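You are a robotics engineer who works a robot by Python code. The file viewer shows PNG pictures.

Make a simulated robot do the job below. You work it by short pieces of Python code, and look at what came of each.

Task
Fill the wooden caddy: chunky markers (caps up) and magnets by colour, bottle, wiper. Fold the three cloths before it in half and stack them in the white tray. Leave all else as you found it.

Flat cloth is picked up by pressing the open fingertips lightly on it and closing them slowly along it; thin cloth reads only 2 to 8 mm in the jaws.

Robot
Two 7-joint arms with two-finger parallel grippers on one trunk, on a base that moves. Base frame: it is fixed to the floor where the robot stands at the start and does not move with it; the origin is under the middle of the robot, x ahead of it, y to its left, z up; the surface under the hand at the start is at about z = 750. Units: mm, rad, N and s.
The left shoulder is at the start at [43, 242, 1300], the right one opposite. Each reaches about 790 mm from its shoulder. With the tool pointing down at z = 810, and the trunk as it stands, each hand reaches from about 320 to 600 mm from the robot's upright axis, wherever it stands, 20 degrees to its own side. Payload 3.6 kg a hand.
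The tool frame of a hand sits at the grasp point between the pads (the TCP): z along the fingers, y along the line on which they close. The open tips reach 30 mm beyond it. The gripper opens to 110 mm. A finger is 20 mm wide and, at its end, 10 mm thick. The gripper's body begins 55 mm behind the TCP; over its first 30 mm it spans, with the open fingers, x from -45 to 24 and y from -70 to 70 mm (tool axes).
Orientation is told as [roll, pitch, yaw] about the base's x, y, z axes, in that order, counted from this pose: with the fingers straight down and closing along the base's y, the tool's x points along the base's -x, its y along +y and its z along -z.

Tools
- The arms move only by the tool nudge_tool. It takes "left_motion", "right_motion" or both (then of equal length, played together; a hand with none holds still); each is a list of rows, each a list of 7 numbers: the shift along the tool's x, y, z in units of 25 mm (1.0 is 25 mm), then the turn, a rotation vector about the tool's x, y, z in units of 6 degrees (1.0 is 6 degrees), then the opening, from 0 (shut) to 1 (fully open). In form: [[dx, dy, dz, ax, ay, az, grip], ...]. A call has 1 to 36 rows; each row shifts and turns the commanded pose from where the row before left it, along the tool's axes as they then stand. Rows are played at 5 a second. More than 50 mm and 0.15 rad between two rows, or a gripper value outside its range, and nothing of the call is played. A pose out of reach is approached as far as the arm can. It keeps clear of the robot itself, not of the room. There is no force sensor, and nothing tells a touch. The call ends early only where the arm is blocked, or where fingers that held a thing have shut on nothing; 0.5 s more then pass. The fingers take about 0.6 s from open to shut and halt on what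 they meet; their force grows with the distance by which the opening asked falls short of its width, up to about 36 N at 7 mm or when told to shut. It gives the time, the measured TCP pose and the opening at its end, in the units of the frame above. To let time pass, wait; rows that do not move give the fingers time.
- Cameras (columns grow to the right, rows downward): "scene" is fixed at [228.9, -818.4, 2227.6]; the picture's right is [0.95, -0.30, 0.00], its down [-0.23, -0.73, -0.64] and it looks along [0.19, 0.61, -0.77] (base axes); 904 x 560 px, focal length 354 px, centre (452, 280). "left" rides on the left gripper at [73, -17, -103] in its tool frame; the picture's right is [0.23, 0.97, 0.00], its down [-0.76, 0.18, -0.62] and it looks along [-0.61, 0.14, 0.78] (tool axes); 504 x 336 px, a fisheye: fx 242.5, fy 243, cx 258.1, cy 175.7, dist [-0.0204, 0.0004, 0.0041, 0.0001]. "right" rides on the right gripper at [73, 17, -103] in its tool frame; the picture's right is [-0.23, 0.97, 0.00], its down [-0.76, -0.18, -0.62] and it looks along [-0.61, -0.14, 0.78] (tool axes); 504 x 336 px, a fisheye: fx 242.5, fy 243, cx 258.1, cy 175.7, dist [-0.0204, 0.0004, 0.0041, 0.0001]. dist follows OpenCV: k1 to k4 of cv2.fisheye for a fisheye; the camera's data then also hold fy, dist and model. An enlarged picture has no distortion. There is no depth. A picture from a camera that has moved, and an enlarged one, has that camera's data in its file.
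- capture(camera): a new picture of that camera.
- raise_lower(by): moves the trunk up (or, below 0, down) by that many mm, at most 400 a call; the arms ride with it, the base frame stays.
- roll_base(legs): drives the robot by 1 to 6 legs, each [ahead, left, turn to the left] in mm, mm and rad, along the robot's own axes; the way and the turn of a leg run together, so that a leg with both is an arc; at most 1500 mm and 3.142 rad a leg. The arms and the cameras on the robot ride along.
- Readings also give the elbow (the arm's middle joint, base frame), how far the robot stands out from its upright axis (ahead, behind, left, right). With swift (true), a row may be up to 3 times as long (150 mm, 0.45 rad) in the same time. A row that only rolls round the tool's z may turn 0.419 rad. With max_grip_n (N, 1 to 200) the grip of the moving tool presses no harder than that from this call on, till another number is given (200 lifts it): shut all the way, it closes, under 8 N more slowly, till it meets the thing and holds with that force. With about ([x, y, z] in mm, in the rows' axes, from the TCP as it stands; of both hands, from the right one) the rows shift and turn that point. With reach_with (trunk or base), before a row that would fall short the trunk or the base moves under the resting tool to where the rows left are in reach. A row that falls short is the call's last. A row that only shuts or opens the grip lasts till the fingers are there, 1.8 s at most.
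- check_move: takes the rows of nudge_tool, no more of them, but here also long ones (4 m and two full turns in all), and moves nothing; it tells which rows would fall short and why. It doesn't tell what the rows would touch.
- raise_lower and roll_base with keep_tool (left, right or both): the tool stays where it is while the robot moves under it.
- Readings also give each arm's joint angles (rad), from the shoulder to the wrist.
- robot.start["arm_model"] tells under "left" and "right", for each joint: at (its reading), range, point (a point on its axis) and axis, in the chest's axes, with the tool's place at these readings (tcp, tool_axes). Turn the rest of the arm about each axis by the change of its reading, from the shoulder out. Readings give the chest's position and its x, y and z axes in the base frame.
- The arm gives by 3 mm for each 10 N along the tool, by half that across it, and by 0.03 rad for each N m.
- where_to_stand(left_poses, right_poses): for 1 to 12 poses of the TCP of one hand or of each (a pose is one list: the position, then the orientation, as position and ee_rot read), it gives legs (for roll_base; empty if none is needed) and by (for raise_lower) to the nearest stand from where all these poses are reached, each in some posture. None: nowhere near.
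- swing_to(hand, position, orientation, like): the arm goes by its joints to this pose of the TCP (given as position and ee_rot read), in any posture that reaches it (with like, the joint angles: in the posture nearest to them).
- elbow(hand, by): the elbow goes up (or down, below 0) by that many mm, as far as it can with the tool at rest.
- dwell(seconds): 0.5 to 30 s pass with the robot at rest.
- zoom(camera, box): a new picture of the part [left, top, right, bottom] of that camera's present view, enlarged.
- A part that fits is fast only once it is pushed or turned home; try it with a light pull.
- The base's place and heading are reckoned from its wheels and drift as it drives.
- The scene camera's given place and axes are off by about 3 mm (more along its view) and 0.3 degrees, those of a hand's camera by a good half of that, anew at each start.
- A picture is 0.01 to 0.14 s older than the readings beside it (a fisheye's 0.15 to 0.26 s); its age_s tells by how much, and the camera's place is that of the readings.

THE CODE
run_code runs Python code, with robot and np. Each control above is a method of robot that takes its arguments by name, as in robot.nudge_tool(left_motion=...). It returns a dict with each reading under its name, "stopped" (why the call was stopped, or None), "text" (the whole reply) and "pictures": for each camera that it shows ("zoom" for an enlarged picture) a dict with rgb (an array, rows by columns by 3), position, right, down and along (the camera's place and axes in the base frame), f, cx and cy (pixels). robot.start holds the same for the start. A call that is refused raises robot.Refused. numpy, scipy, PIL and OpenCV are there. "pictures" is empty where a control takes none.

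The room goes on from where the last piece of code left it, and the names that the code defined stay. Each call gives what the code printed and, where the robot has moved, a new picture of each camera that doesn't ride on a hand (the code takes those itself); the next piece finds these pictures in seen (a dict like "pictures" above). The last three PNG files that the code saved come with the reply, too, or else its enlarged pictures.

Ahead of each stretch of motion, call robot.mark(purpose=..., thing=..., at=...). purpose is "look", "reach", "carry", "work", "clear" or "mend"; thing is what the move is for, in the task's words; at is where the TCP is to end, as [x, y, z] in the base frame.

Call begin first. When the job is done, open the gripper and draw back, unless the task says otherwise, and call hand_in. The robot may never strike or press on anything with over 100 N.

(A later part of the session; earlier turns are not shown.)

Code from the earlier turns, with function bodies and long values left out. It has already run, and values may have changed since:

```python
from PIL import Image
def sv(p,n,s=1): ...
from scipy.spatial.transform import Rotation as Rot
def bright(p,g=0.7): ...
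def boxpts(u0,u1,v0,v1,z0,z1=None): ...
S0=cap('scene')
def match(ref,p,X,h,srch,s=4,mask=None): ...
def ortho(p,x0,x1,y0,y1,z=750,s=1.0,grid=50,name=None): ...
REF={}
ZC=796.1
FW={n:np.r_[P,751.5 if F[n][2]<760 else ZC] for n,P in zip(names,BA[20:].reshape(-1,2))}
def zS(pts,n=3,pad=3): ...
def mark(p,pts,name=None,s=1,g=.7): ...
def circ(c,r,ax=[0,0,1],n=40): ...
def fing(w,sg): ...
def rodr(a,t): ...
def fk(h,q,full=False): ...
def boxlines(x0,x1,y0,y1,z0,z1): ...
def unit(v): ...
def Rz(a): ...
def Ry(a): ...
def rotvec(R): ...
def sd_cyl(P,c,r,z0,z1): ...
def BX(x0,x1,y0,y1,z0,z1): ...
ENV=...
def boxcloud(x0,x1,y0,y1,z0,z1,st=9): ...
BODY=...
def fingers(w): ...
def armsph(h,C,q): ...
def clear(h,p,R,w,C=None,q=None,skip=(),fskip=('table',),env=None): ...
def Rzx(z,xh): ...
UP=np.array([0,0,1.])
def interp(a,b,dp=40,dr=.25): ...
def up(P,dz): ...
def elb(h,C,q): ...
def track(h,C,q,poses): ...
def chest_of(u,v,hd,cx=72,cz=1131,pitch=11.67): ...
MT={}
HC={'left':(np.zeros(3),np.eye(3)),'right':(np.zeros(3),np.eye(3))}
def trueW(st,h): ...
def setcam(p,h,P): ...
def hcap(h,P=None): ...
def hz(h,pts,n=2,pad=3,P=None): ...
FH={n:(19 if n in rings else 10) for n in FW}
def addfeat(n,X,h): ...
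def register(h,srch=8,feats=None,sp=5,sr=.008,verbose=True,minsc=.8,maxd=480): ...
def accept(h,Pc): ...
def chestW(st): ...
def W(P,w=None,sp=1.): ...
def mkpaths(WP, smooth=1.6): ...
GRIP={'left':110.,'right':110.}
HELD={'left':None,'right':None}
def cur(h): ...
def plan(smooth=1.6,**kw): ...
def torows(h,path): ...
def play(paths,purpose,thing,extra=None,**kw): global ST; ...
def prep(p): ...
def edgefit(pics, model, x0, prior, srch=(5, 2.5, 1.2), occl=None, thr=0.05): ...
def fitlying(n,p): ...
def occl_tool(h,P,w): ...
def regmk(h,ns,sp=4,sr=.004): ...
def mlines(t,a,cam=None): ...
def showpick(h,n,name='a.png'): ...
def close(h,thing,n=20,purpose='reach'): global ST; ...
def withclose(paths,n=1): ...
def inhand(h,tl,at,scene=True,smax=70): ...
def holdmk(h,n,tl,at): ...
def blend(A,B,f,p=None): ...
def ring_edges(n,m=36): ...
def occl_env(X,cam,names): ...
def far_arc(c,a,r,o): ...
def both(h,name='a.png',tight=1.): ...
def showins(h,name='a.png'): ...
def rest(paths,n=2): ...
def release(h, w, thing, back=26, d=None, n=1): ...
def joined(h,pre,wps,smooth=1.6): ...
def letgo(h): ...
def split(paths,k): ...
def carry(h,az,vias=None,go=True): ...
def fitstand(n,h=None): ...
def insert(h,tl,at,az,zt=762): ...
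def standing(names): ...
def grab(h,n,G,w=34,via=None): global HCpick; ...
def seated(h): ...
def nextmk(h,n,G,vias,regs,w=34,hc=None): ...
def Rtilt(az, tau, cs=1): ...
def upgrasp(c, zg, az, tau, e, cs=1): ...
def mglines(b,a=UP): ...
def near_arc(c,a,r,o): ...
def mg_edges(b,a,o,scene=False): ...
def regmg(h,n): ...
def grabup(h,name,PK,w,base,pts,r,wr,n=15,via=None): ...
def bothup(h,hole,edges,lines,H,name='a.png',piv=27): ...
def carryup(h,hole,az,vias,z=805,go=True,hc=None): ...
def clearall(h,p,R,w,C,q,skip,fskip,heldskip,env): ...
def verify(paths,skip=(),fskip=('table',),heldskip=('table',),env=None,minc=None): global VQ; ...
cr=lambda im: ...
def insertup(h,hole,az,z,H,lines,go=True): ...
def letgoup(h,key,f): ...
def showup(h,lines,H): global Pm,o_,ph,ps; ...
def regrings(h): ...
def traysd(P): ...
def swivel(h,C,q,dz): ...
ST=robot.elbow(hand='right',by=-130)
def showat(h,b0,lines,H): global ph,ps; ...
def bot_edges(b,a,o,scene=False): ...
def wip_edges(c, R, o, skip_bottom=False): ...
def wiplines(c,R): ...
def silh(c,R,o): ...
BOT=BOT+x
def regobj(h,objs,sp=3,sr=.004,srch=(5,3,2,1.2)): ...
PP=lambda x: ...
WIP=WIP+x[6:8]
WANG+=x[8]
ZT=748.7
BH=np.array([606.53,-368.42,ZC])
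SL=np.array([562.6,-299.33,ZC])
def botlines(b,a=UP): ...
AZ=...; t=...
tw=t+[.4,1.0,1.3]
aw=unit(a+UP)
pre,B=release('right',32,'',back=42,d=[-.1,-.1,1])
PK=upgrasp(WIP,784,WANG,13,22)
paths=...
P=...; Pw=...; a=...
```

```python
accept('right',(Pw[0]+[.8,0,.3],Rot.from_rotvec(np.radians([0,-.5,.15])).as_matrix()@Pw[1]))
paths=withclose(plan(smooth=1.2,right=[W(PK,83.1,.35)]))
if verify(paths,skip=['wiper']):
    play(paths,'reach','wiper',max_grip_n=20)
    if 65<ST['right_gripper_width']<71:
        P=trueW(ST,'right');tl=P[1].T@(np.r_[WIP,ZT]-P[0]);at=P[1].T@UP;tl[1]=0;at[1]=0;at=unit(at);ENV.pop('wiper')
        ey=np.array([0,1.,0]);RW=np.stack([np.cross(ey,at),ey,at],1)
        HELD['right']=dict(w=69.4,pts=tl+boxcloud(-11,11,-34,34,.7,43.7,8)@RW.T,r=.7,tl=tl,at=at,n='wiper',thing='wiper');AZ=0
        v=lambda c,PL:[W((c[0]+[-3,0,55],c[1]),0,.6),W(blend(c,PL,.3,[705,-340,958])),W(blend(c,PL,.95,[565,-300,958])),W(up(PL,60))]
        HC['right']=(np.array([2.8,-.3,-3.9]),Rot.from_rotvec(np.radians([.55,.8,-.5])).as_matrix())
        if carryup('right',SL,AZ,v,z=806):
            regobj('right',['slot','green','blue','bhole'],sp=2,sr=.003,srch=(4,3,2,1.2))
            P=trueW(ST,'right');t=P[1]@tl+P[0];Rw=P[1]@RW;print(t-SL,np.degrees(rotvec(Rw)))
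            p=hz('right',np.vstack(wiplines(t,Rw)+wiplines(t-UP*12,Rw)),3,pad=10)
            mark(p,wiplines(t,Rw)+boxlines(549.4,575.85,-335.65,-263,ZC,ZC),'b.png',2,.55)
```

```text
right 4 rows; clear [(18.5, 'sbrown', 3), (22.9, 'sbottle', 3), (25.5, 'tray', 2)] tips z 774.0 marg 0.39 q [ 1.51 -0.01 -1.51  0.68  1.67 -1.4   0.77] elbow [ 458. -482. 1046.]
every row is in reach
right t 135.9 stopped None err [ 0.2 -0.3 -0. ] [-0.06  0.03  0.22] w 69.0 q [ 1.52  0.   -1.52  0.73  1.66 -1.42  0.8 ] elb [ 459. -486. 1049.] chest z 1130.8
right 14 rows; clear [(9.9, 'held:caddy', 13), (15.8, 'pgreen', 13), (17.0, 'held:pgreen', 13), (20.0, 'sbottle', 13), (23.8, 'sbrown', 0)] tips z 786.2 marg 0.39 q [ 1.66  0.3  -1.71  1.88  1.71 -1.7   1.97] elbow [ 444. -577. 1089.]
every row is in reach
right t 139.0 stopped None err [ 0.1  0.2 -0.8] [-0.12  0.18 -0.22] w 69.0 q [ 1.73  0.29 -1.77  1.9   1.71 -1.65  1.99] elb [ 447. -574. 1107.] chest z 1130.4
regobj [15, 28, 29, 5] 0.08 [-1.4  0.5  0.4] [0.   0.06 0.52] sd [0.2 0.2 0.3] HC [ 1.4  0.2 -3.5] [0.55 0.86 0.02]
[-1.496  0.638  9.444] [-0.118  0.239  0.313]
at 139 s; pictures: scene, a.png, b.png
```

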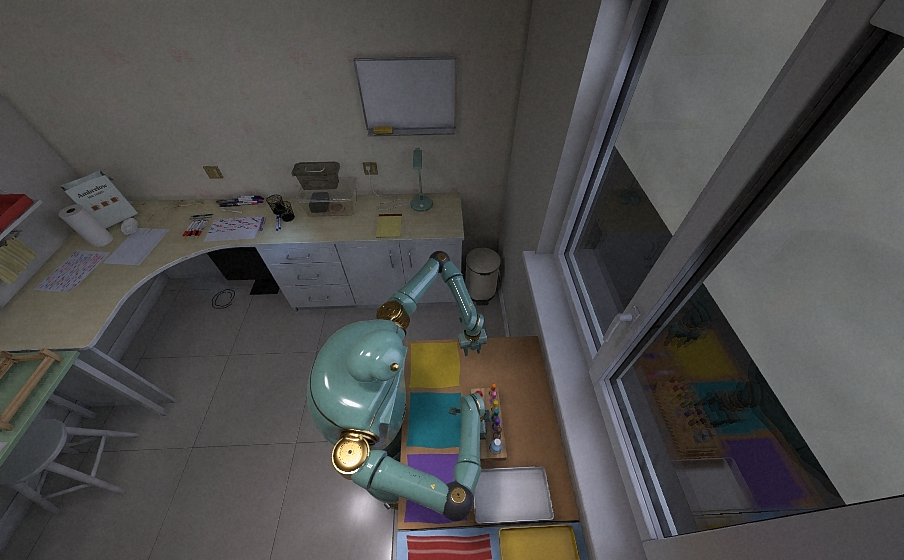

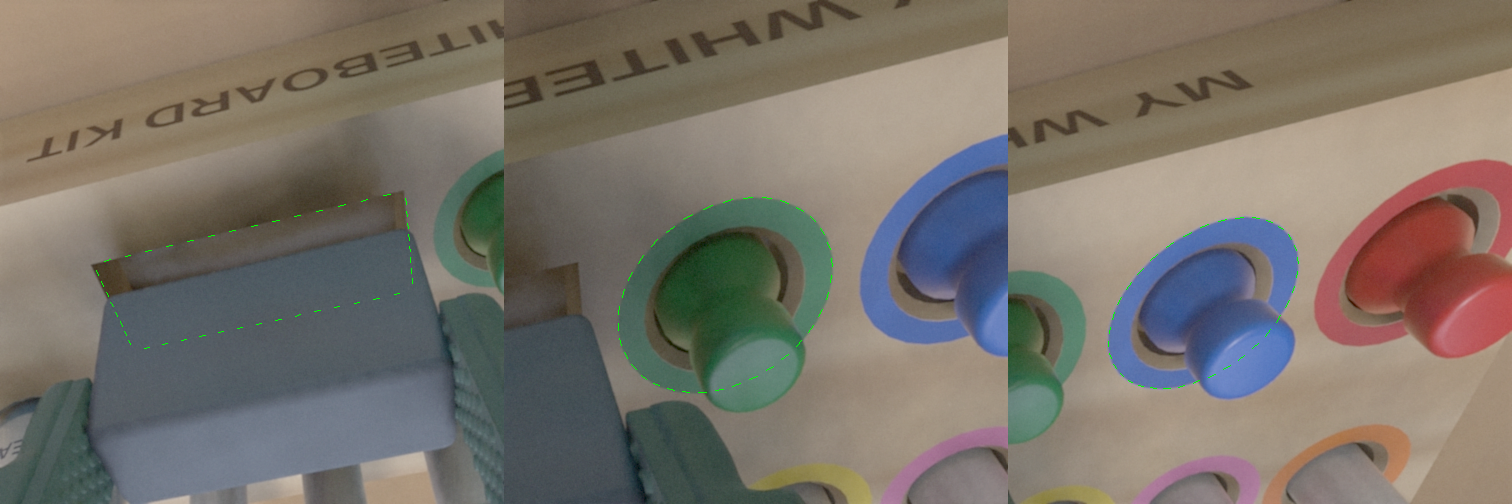

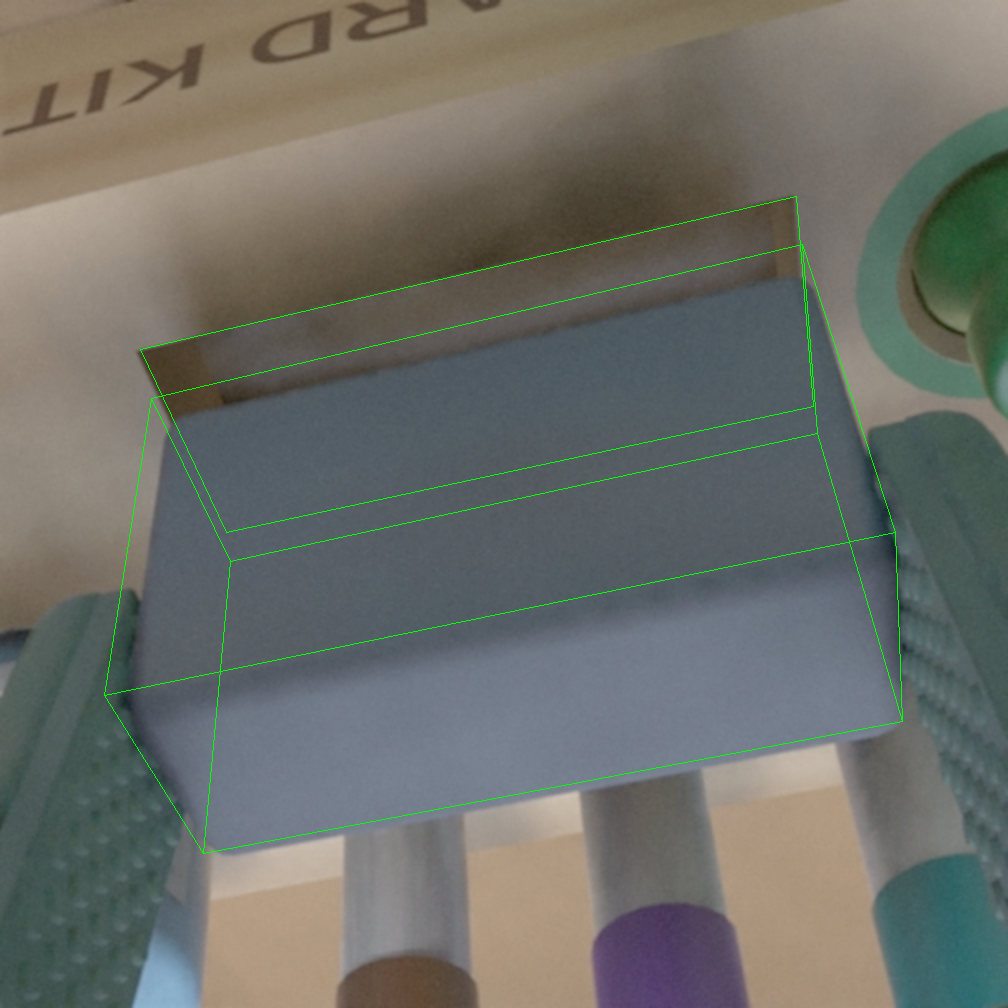

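```python
p=hz('right',np.vstack(wiplines(t,Rw)),4,pad=12);o=p['position'];ix=silh(t,Rw,o)
def MW(x): return t+x[:3],Ry(x[3])@Rz(x[4])@Rw
def model(x,i):
    c,R=MW(x);E=wip_edges(c,R,o);return p,[E[k][:2] for k in ix]
x,inf=edgefit([p],model,np.zeros(5),np.array([2,1,.7,.4,.2]),srch=(4,3,2,1.2),occl=occl_tool('right',P,69.))
print(x,inf);c,Rr=MW(x);print(c-SL,np.degrees(rotvec(Rr)))
mark(p,wiplines(c,Rr),'a.png',2,.55)
pl=hcap('left');sv(bright(pl),'b.png',1.5)
```

```text
[ 2.287  0.509  0.071 -0.549 -0.063] {'n': [31], 'med': 0.08, 'sd': array([0.214, 0.102, 0.3  , 0.617, 0.187])}
[0.791 1.147 9.515] [-0.119 -0.309  0.249]
at 139 s; pictures: a.png, b.png
```

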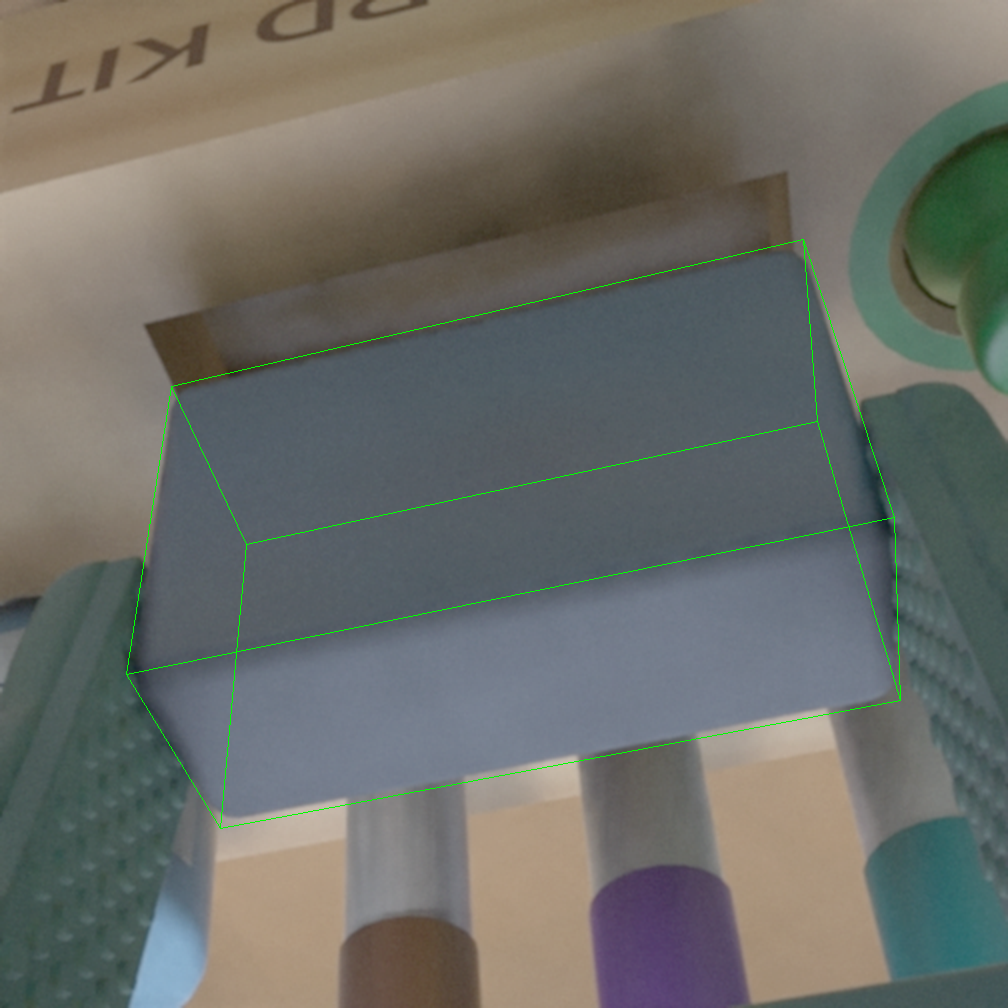

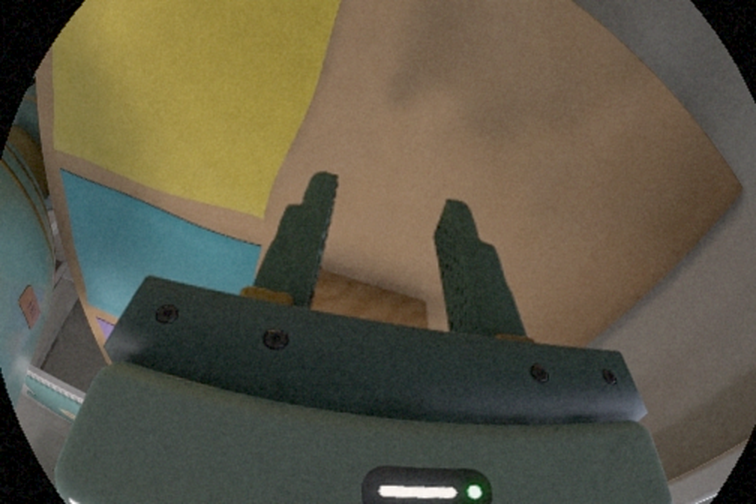

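```python
at=P[1].T@Rr[:,2];at[1]=0;at=unit(at);tl=P[1].T@(c-P[0]);RW=np.stack([np.cross(ey,at),ey,at],1)
HELD['right'].update(tl=tl,at=at,pts=tl+boxcloud(-11,11,-34,34,.7,43.7,8)@RW.T)
print(insertup('right',SL+[0,-.3,0],0,777,44,lambda t,a:wiplines(t,np.eye(3))))
```

```text
right 6 rows; clear [(6.1, 'caddy', 5), (7.5, 'pgreen', 3), (16.3, 'held:pgreen', 0), (21.1, 'sbottle', 1), (26.7, 'held:sbottle', 1)] tips z 802.2 marg 0.63 q [ 1.65  0.29 -1.78  1.85  1.64 -1.6   1.94] elbow [ 445. -574. 1083.]
every row is in reach
right t 140.5 stopped None err [-0.2  0.3  0.7] [-0.12 -0.31  0.31] w 69.0 q [ 1.67  0.29 -1.79  1.88  1.63 -1.61  1.97] elb [ 446. -573. 1087.] chest z 1130.4
base [  0.1   0.2 -18.4] [-0.005  0.002  1.   ]
True
at 141 s; pictures: scene, a.png
```

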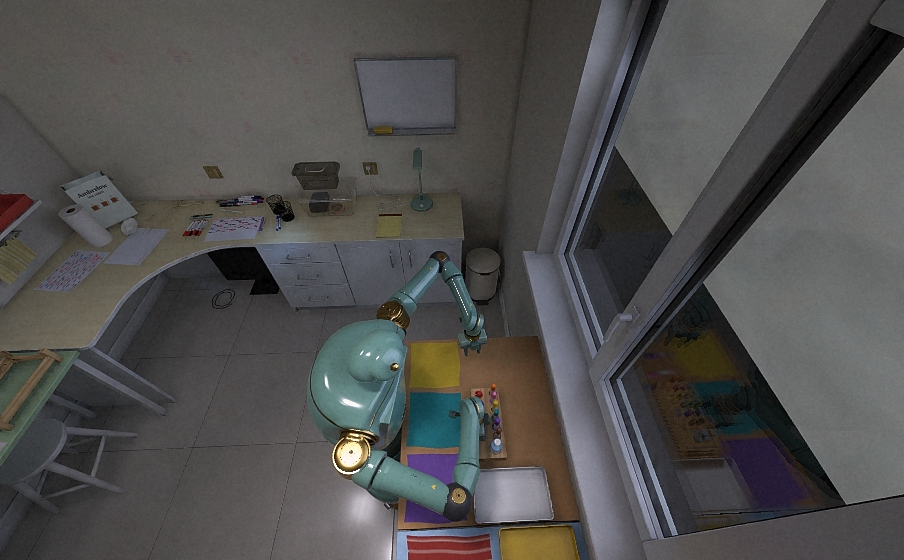

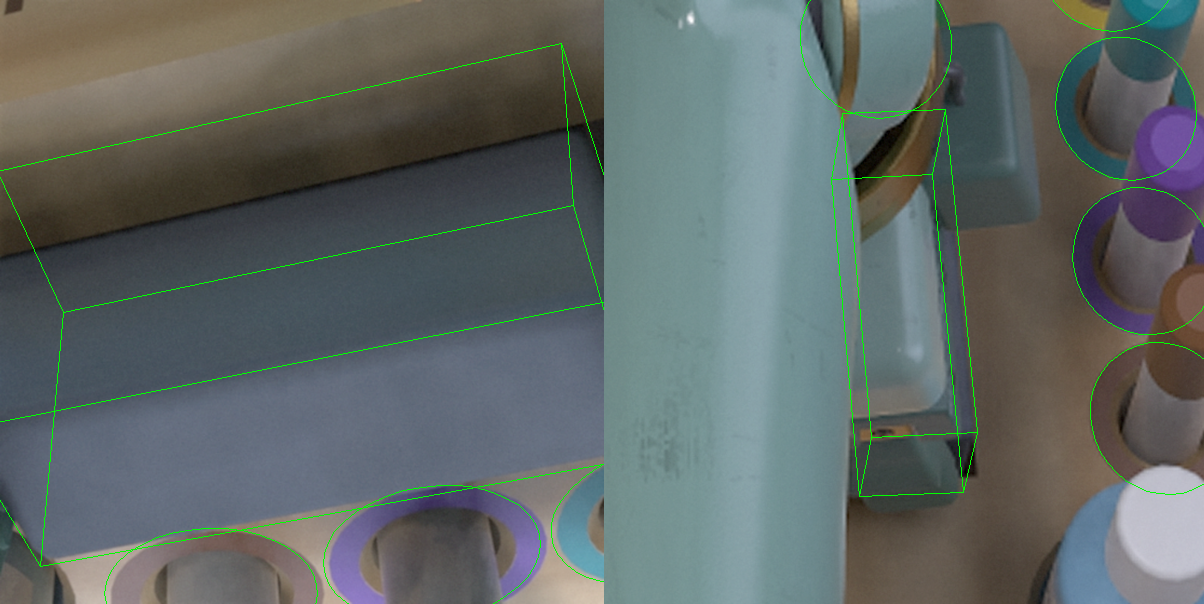

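```python
YS=zS(boxpts(255,505,-360,130,751),4)
im=ortho(bright(YS),255,505,-370,135,z=751.5,s=2.6,grid=50,name='a.png')
Pc=register('left',srch=6,sp=3,sr=.006)
if Pc: accept('left',Pc)
p=hz('left',boxpts(470,500,-100,60,750),3,pad=3);sv(bright(p),'b.png',2)
```

```text
left reg [('y2', 0.98, 0.1), ('y4', 0.95, 1.5), ('t3', 0.98, 2.2), ('t4', 0.96, 0.1)] 
  true-told [ 2.6 -2.6 -0.4] [-0.44 -0.01  0.3 ] sd [0.8 1.1 1.4] [0.17 0.24 0.13] true [546.7   8.1 870. ]
at 141 s; pictures: a.png, b.png
```

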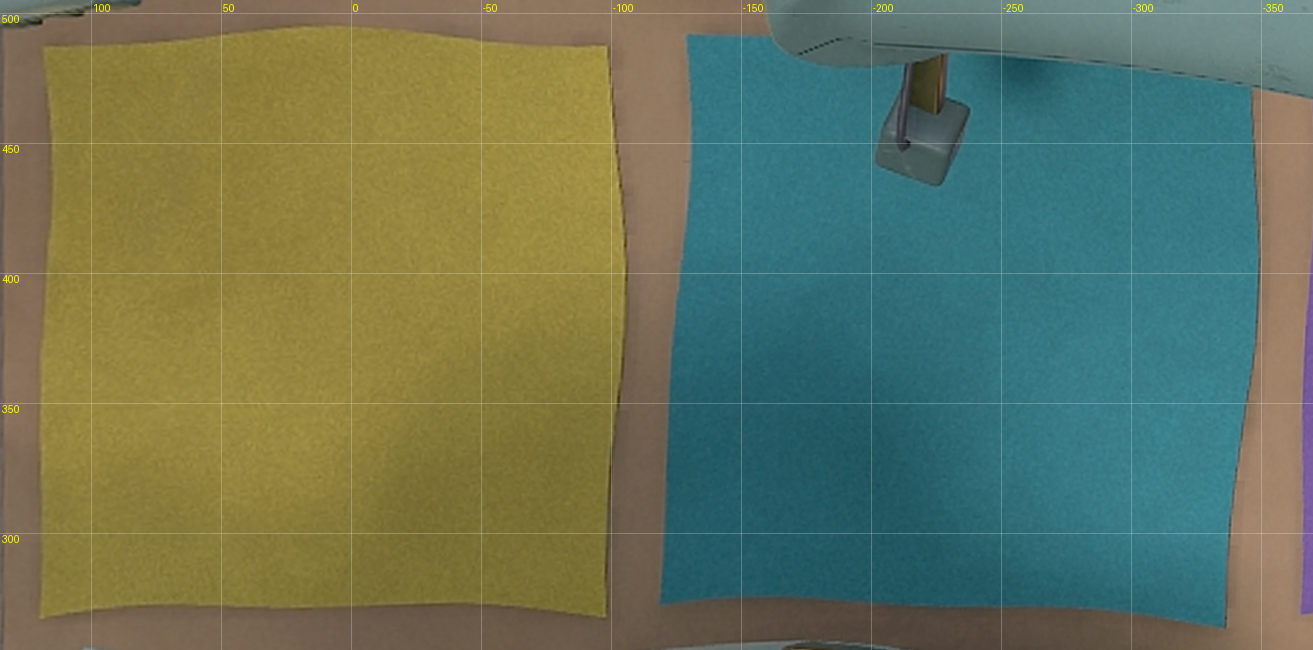

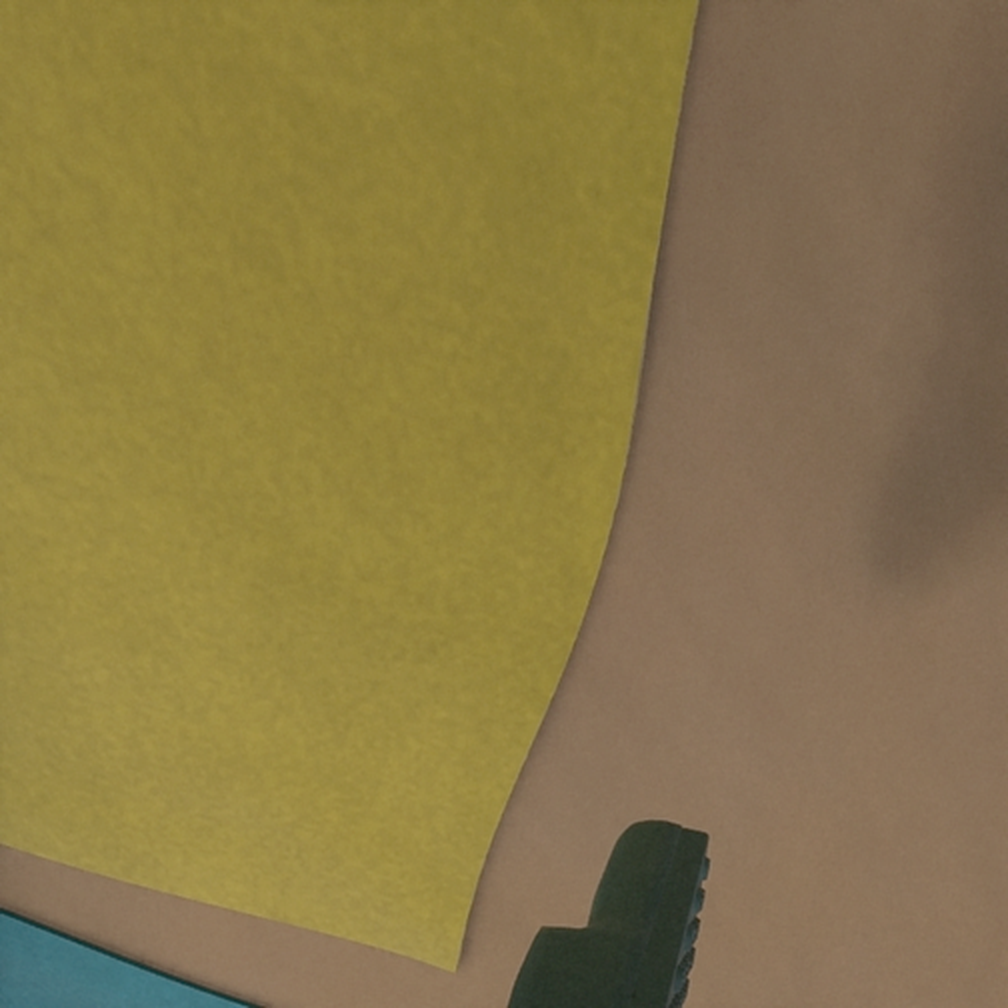

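```python
CL={}
for n,k in(('yellow','y'),('teal','t'),('purple','p')):
    l=(FW[k+'1']+FW[k+'3'])/2;r=(FW[k+'2']+FW[k+'4'])/2;d=l-r
    CL[n]=((l+r)/2+[1.5,0,0],np.degrees(np.arctan2(-d[0],d[1])));print(n,CL[n])
def pair(c,ang,ztip,half=70,tilt=0):
    # fold line along Rz(ang)*v; left hand on its + side; tilt>0 leans the tips back toward Rz(ang)*(+u)
    d=Rz(ang)@[0,1,0];T=rodr(d,-np.radians(tilt));o={}
    for h,s in(('left',1),('right',-1)):
        R=T@Rzx(-UP,s*d);o[h]=(np.r_[c[:2],ztip]+s*half*d-30*R[:,2],R)
    return o
def cloud(h,C,q,w=20):
    x,R=fk(h,q);x=C[1]@x+C[0];R=C[1]@R;S,r,_=armsph(h,C,q);B=np.vstack([BODY[h],fingers(w)])[::2]@R.T+x
    return np.vstack([B,S]),np.r_[np.zeros(len(B)),r]
def between(C,ql,qr):
    A,ra=cloud('left',C,ql);B,rb=cloud('right',C,qr)
    return round(float((np.linalg.norm(A[:,None]-B[None],axis=2)-ra[:,None]-rb[None]).min()),1)
def sim(C,Q,seq,env=None,pr=True):
    Q=dict(Q);prev={h:(C[1]@fk(h,Q[h])[0]+C[0],C[1]@fk(h,Q[h])[1]) for h in Q}
    for nm,Pp in seq:
        s=nm
        for h in Q:
            t=track(h,C,Q[h],interp(prev[h],Pp[h],25,.15))
            if t is None: print(nm,h,'FAIL');return None
            Q[h]=t['Q'][-1];prev[h]=Pp[h]
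            s+=f" | {h[0]} m{t['m']:.2f} {Q[h].round(1)} {clear(h,*Pp[h],20,C,Q[h],env=env)} ez{elb(h,C,Q[h])[2]:.0f}"
        if pr: print(s,'| gap',between(C,Q['left'],Q['right']))
    return Q
env=dict(ENV);env['pwiper']=BX(551,574.5,-334,-264.5,775,820)
Qn={h:np.array(ST[h+'_joint angles']) for h in('left','right')};C=chestW(ST);c,an=CL['teal']
Q1=sim(C,Qn,[('pre',pair(c,an,780)),('pinch',pair(c,an,750)),('lift1',pair(c+[5,0,0],an,810)),('lift2',pair(c+[60,0,0],an,900))],env)
for S in((100,-350,-30),(100,-380,-30),(100,-370,-35)):
    print(S);CS=chest_of(*S)
    x=[CS[1]@fk(h,Q1[h])[0]+CS[0] for h in Q1];print('arrive',np.round(x))
    sim(CS,Q1,[('turn',pair([540,-480],-65,905)),('over',pair([642,-440],-90,885)),('mid',pair([642,-500],-90,825)),('down',pair([642,-550],-90,765,tilt=0))],env)
```

```text
yellow (array([379.157,  11.108, 751.5  ]), np.float64(0.15736634272466804))
teal (array([ 379.091, -232.747,  751.5  ]), np.float64(-2.3384933392609746))
purple (array([ 379.119, -475.414,  751.5  ]), np.float64(-0.323281428206488))
pre | l m0.03 [ 1.8  0.4 -2.1  2.4  1.5 -1.5  1.2] (115.0, 'table') ez1104 | r m0.21 [ 1.6  0.3 -1.9  2.3  1.7 -1.7  0.9] (115.0, 'table') ez1057 | gap 39.9
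pinch | l m0.10 [ 1.7  0.4 -2.2  2.4  1.4 -1.5  1.2] (85.0, 'table') ez1078 | r m0.24 [ 1.5  0.3 -1.9  2.2  1.6 -1.7  0.8] (85.0, 'table') ez1033 | gap 39.9
lift1 | l m0.03 [ 1.8  0.4 -2.1  2.5  1.7 -1.5  1.1] (124.4, 'caddy') ez1132 | r m0.18 [ 1.7  0.3 -1.9  2.3  1.8 -1.7  0.9] (130.1, 'caddy') ez1082 | gap 39.9
lift2 | l m0.03 [ 2.1  0.5 -1.9  2.4  2.1 -1.5  0.8] (123.5, 'pred') ez1207 | r m0.19 [ 1.9  0.3 -1.7  2.2  2.1 -1.7  0.7] (123.7, 'pwiper') ez1154 | gap 39.9
(100, -350, -30)
arrive [[ 428. -423.  931.]
 [ 375. -552.  931.]]
turn | l m0.15 [ 1.9  0.7 -1.7  1.9  2.2 -1.7 -0.5] (54.4, 'sbottle') ez1157 | r m0.38 [ 2.   0.1 -1.8  1.8  2.2 -1.6  1.2] (125.4, 'tray') ez1178 | gap 40.0
over | l m0.69 [ 1.8  0.7 -1.6  1.5  2.1 -1.8 -1.2] (34.7, 'sill') ez1122 | r m0.09 [ 1.9 -0.3 -1.8  1.1  2.3 -1.7  1.4] (45.2, 'sbottle') ez1150 | gap 40.1
mid | l m0.75 [ 1.6  0.5 -1.6  1.2  2.  -1.7 -1.3] (19.0, 'sill') ez1087 | r m0.13 [ 1.7 -0.2 -1.8  1.2  2.1 -1.6  1.3] (60.1, 'tray') ez1106 | gap 40.0
down | l m0.63 [ 1.5  0.2 -1.6  0.9  1.9 -1.6 -1.5] (26.1, 'tray') ez1051 | r m0.26 [ 1.6 -0.1 -1.8  1.1  2.  -1.5  1.2] (26.1, 'tray') ez1068 | gap 39.8
(100, -380, -30)
arrive [[ 428. -453.  931.]
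 [ 375. -582.  931.]]
turn | l m0.14 [ 1.9  0.8 -1.8  2.   2.2 -1.7 -0.5] (54.4, 'sbottle') ez1158 | r m0.39 [ 2.  -0.  -1.8  1.7  2.2 -1.6  1.2] (125.4, 'tray') ez1180 | gap 40.0
over right FAIL
(100, -370, -35)
arrive [[ 420. -471.  931.]
 [ 356. -595.  931.]]
turn | l m0.13 [ 2.   0.9 -1.8  2.   2.2 -1.7 -0.4] (54.4, 'sbottle') ez1159 | r m0.31 [ 1.9 -0.1 -1.7  1.6  2.2 -1.7  1.1] (125.4, 'tray') ez1175 | gap 40.0
over right FAIL
at 141 s; pictures: none, as the robot has not moved
```

```python
letgoup('right','pwiper',BX(551,574.5,-334,-264.5,775,820))
HC['right']=(np.array([2.,-.8,-3.5]),Rot.from_rotvec(np.radians([.4,.5,0])).as_matrix())
HC['left']=(np.array([0,-1.,.8]),Rot.from_rotvec(np.radians([-.35,.1,.25])).as_matrix())
HALF=66;OPEN=44
def WP2(seq):
    return {h:[W(P[h],w,sp) for P,w,sp in seq] for h in('left','right')}
pre,B=release('right',73,'',back=38,d=[-.12,0,1])
pR=joined('right',pre,[W(B,73,.45)],1.)
cL=cur('left');PRE=pair(c,an,773,HALF);HI=pair(c+[22,0,0],an,815,HALF)
pB=mkpaths({'right':[W(B,73),W(blend(B,HI['right'],.5,[480,-320,885]),OPEN),W(HI['right']),W(PRE['right'],OPEN,.6)],
            'left':[W(cL,GRIP['left']),W(blend(cL,HI['left'],.5,[480,-75,860]),OPEN),W(HI['left']),W(PRE['left'],OPEN,.6)]})
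pC=mkpaths({h:[W(PRE[h],OPEN)]+v for h,v in WP2([(pair(c,an,749,HALF),OPEN,1),(pair(c+[20,0,0],an,810,HALF),OPEN,1),(pair(c+[70,0,0],an,900,HALF),OPEN,1)]).items()})
full={'right':pR['right']+pB['right']+pC['right'],'left':[(cL[0],cL[1],GRIP['left'])]*len(pR['right'])+pB['left']+pC['left']}
print(verify(full,skip=['pwiper']),[between(C,a,b) for a,b in zip(VQ['left'],VQ['right'])][8:],[round(float(q[3]),2) for q in VQ['left']])
```

```text
right 25 rows; clear [(6.5, 'pgreen', 0), (6.6, 'caddy', 0), (19.0, 'sbottle', 0), (36.4, 'steal', 0), (37.7, 'spurple', 0)] tips z 765.1 marg 0.23 q [ 1.82  0.34 -1.63  2.17  2.15 -1.83  0.7 ] elbow [ 442. -588. 1137.]
left 25 rows; clear [] tips z 765.1 marg 0.05 q [ 2.12  0.51 -1.93  2.38  2.08 -1.46  0.78] elbow [ 532.   95. 1214.]
every row is in reach
True [165.7, 156.0, 143.9, 128.5, 109.4, 88.2, 65.1, 43.0, 32.4, 31.9, 31.9, 31.9, 31.9, 31.9, 31.9, 31.9, 31.9] [2.27, 2.27, 2.27, 2.27, 2.28, 2.32, 2.35, 2.38, 2.41, 2.43, 2.44, 2.46, 2.47, 2.47, 2.46, 2.45, 2.44, 2.43, 2.42, 2.41, 2.41, 2.44, 2.43, 2.39, 2.38]
at 141 s; pictures: scene
```

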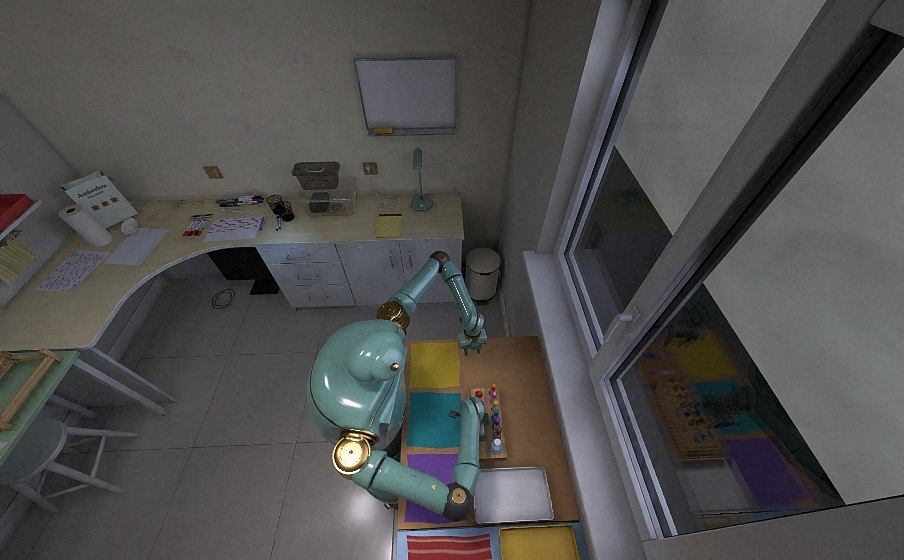

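```python
play(pR,'clear','wiper')
cL=cur('left');cR=cur('right')
paths=rest(plan(right=[W(blend(cR,HI['right'],.5,[480,-320,885]),OPEN),W(HI['right']),W(PRE['right'],OPEN,.6)],left=[W(blend(cL,HI['left'],.5,[480,-75,860]),OPEN),W(HI['left']),W(PRE['left'],OPEN,.6)]))
if verify(paths):
    play(paths,'reach','teal cloth')
    for h in('left','right'):
        Pc=register(h,srch=7,sp=3,sr=.006)
        if Pc: accept(h,Pc)
    Image.fromarray(np.vstack([np.hstack([bright(hcap(h))['rgb'] for h in('left','right')])])).resize((1512,504)).save('a.png')
    sv(bright(zS(boxpts(525,650,-410,-125,750,880))),'b.png',1.3)
```

```text
right t 141.7 stopped None err [-0.4 -0.3 -0.3] [ 0.  0. -0.] w 73.2 q [ 1.75  0.3  -1.77  1.94  1.74 -1.66  2.01] elb [ 447. -577. 1115.] chest z 1130.4
right 17 rows; clear [(22.1, 'pwiper', 0), (25.2, 'sbottle', 0), (27.4, 'pgreen', 0)] tips z 773.0 marg 0.23 q [ 1.49  0.32 -1.86  2.28  1.67 -1.77  0.87] elbow [ 430. -580. 1034.]
left 17 rows; clear [] tips z 773.0 marg 0.05 q [ 1.75  0.33 -2.14  2.42  1.52 -1.45  1.17] elbow [ 553.   38. 1104.]
every row is in reach
right t 145.4 stopped None err [-0.1  0.3  0.5] [0.38 0.1  0.1 ] w 44.1 q [ 1.5   0.31 -1.86  2.3   1.68 -1.78  0.9 ] elb [ 432. -578. 1037.] chest z 1131.4
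left t 145.4 stopped None err [-1.4  1.4 -0.2] [ 0.17  0.19 -0.19] w 43.5 q [ 1.74  0.33 -2.14  2.43  1.52 -1.46  1.17] elb [ 552.   40. 1101.] chest z 1131.4
left reg [('y2', 0.98, 0.8), ('y4', 0.99, 0.3), ('t1', 0.99, 0.7), ('t3', 1.0, 0.4)] 
  true-told [ 0.  -1.6 -0.9] [-0.44  0.09  0.36] sd [0.7 0.4 0.5] [0.35 0.32 0.1 ] true [ 380.4 -166.   801.1]
right reg [('t2', 0.99, 0.5), ('t4', 0.99, 0.3), ('p1', 0.99, 0.5), ('c4', 0.83, 2.2), ('s2', 0.88, 0.8)] 
  true-told [-1.3  3.7 -5.2] [ 0.46  0.5  -0.73] sd [0.6 0.3 0.5] [0.27 0.24 0.11] true [ 372.9 -293.9  801.8]
at 145 s; pictures: scene, a.png, b.png
```

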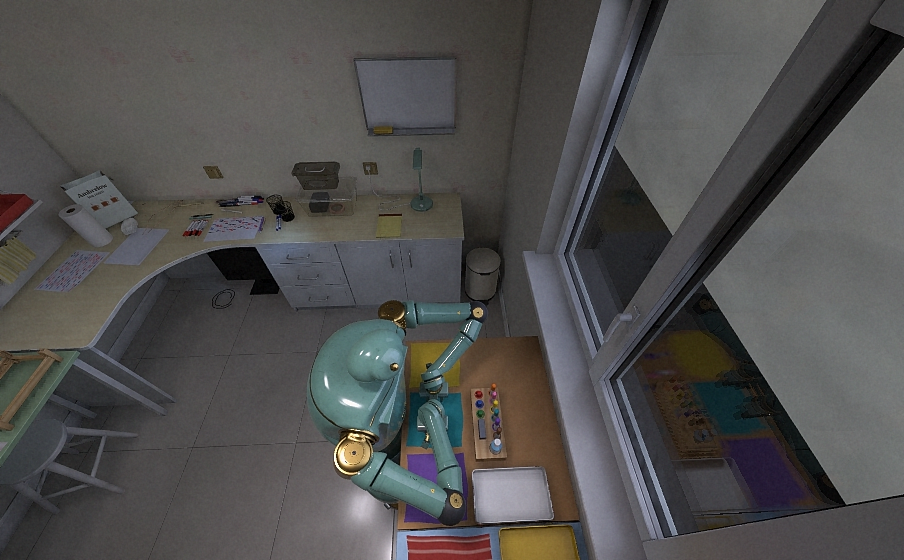

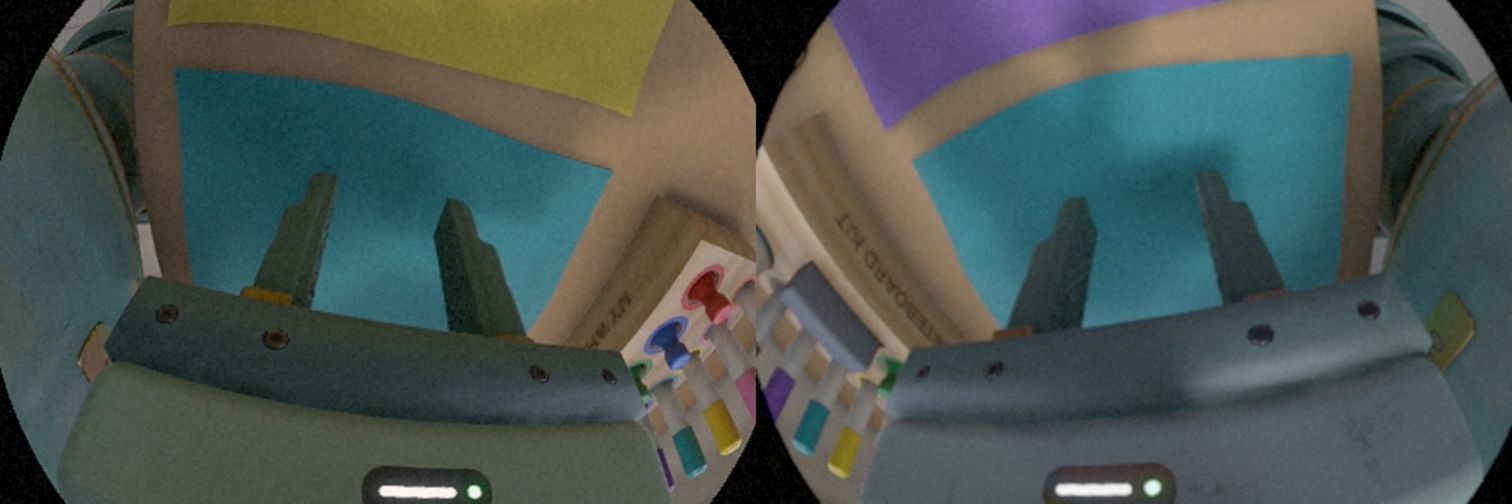

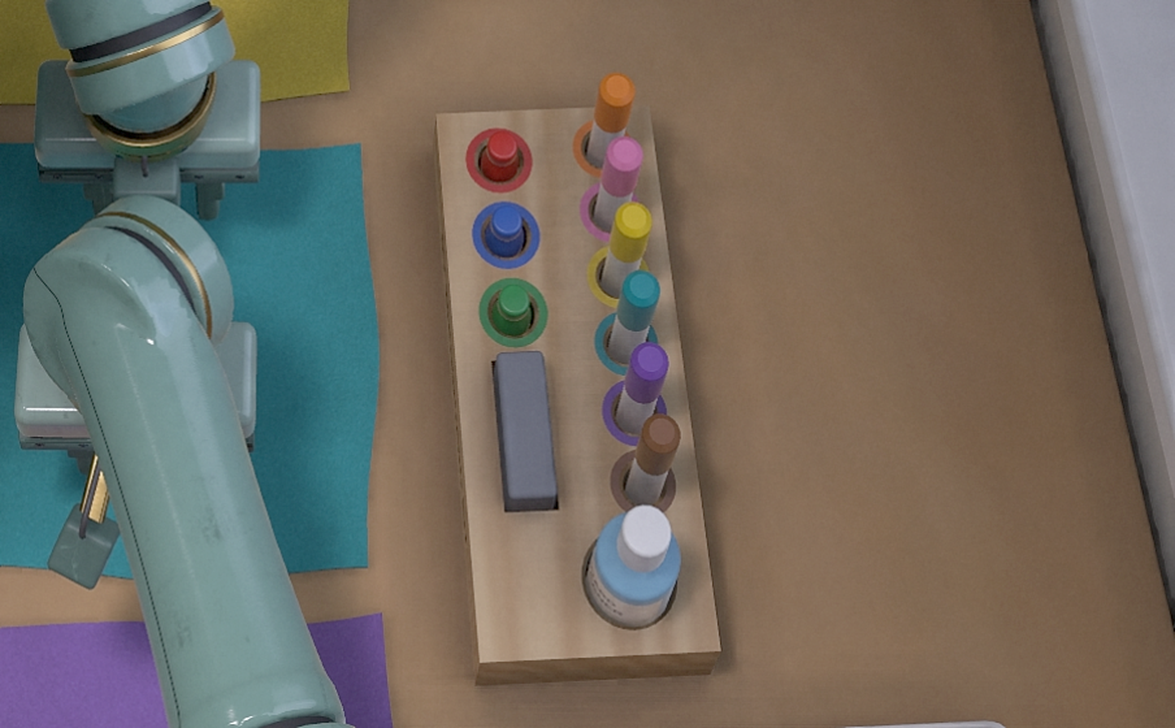

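```python
def hview(name='a.png',g=.7):
    Image.fromarray(np.hstack([bright(hcap(h),g)['rgb'] for h in('left','right')])).resize((1512,504),Image.LANCZOS).save(name)
def pinch(n,ztip=749.2,steps=(38,32,26,20,14,7,0,0)):
    c,an=CL[n];A=pair(c,an,757,HALF);Bp=pair(c,an,ztip,HALF)
    paths=plan(smooth=1.,**WP2([(A,OPEN,.3),(Bp,OPEN,.08)]))
    for h in paths:
        p,R,w=paths[h][-1];paths[h]+=[(p,R,w)]+[(p,R,float(s)) for s in steps]
    if verify(paths): play(paths,'reach',n+' cloth',max_grip_n=200)
    hview()
pinch('teal')
sv(bright(zS(boxpts(255,505,-370,-100,750))),'b.png',1.3)
```

```text
left 14 rows; clear [] tips z 749.2 marg 0.1 q [ 1.67  0.33 -2.17  2.37  1.45 -1.45  1.15] elbow [ 550.   40. 1081.]
right 14 rows; clear [] tips z 749.2 marg 0.24 q [ 1.43  0.32 -1.89  2.24  1.59 -1.76  0.84] elbow [ 422. -581. 1015.]
every row is in reach
left t 154.9 stopped None err [ 0.1 -0.6  0.5] [ 0.07  0.07 -0.07] w 0.0 q [ 1.68  0.32 -2.17  2.38  1.46 -1.46  1.15] elb [ 550.   39. 1084.] chest z 1131.4
right t 154.9 stopped None err [ 0.8 -0.2 -0.4] [-0.47  0.24 -0.17] w 0.0 q [ 1.45  0.32 -1.89  2.25  1.61 -1.77  0.84] elb [ 425. -581. 1023.] chest z 1131.4
at 155 s; pictures: scene, a.png, b.png
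```

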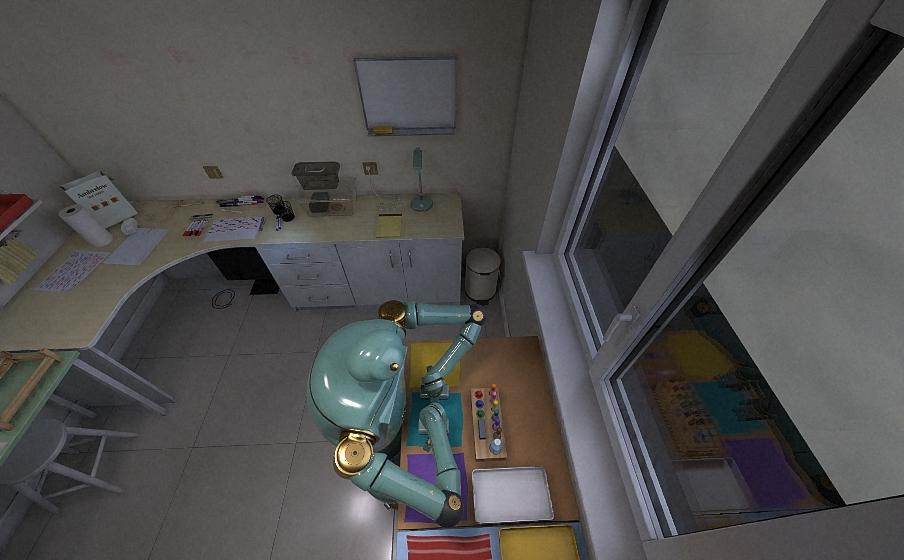

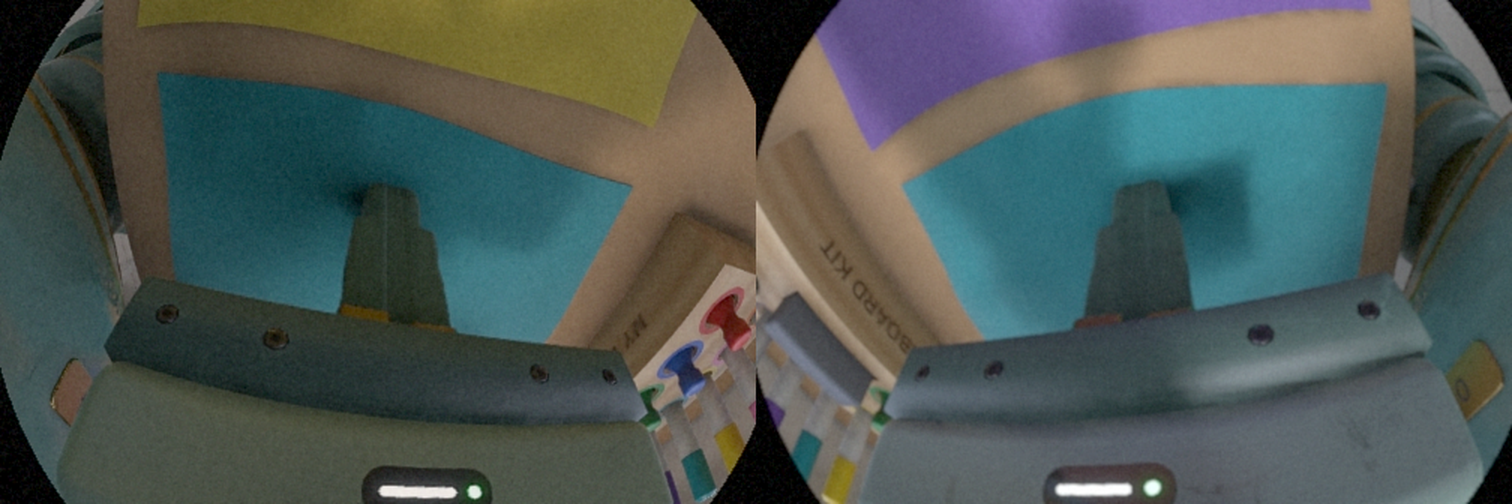

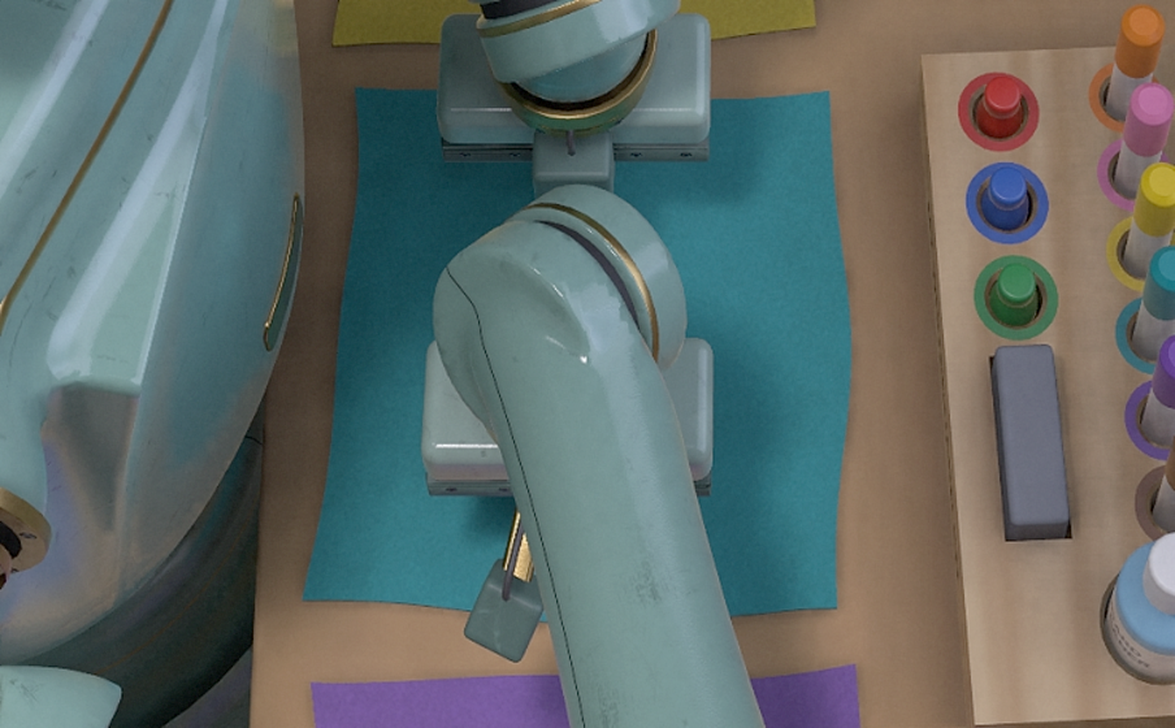

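```python
ims=[]
for h in('left','right'):
    Pc=register(h,srch=5,sp=3,sr=.006)
    P=trueW(ST,h);t=P[0]+P[1][:,2]*30
    ims.append(mark(hz(h,[t+[12,12,0],t-[12,12,0],t+[12,-12,0],t-[12,-12,0]],4,pad=6),[],None,1.4,.5))
Image.fromarray(np.hstack(ims)).save('a.png')
```

```text
left reg [('y2', 0.98, 0.4), ('y4', 0.99, 4.0), ('t1', 0.99, 0.4), ('t3', 0.93, 7.5)] 
  true-told [-0.8 -1.4  0.4] [-0.61  0.1   0.4 ] sd [1.  0.3 1. ] [0.38 0.32 0.11] true [ 381.  -167.2  781. ]
right reg [('t2', 0.99, 1.8), ('t4', 0.99, 4.6), ('p1', 1.0, 0.6), ('p3', 1.0, 2.3), ('s2', 0.89, 0.4)] 
  true-told [-1.4  2.7 -4.7] [ 0.45  0.52 -0.44] sd [0.6 0.5 0.4] [0.3  0.24 0.2 ] true [ 377.1 -299.8  779.3]
at 155 s; pictures: a.png
```

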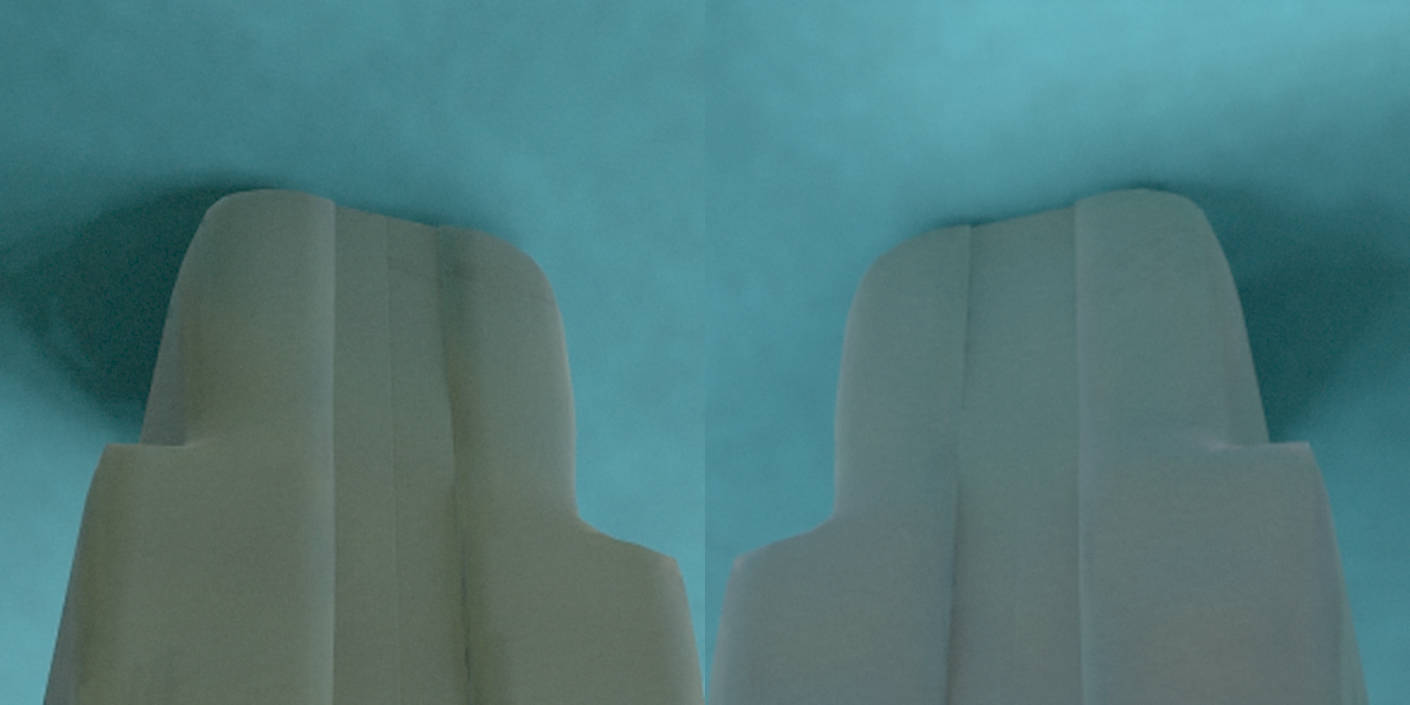

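```python
def scenefeat(n,srch=8):
    X=FW[n];r=FH[n]+srch;p=zS(boxpts(X[0]-r,X[0]+r,X[1]-r,X[1]+r,X[2]),3,pad=20);Y,sc=match(REF[n],p,X,FH[n],srch);return Y,sc
for n in('t1','t2','t3','t4','y2','y4','p1','p3'):
    Y,sc=scenefeat(n);print(n,(Y-FW[n]).round(2),round(sc,2))
    if n[0]=='t' and sc>.9: addfeat(n,Y,10)
for h in('left','right'): Pc=register(h,srch=5,sp=3,sr=.006);accept(h,Pc)
sv(S0,'a.png',.2)
```

```text
t1 [ 0.14 -0.02  0.  ] 1.0
t2 [-0.56  0.05  0.  ] 1.0
t3 [6.32 0.48 0.  ] 1.0
t4 [0.37 2.43 0.  ] 0.99
y2 [-0.02 -0.01  0.  ] 0.99
y4 [ 0.05 -0.11  0.  ] 0.99
p1 [-0.03 -0.07  0.  ] 1.0
p3 [-0.07 -0.12  0.  ] 1.0
left reg [('y2', 0.98, 0.9), ('y4', 0.99, 0.5), ('t1', 0.99, 0.9), ('t3', 0.99, 0.5)] 
  true-told [ 0.  -1.6 -0.7] [-0.51  0.07  0.35] sd [0.6 0.3 0.4] [0.34 0.32 0.11] true [ 381.9 -167.4  779.9]
right reg [('t2', 0.99, 0.6), ('t4', 1.0, 0.2), ('p1', 1.0, 0.4), ('p3', 1.0, 0.3), ('s2', 0.89, 0.4)] 
  true-told [-1.1  3.2 -4.9] [ 0.37  0.55 -0.63] sd [0.5 0.2 0.4] [0.3  0.21 0.08] true [ 377.4 -299.4  779.1]
at 155 s; pictures: a.png
```

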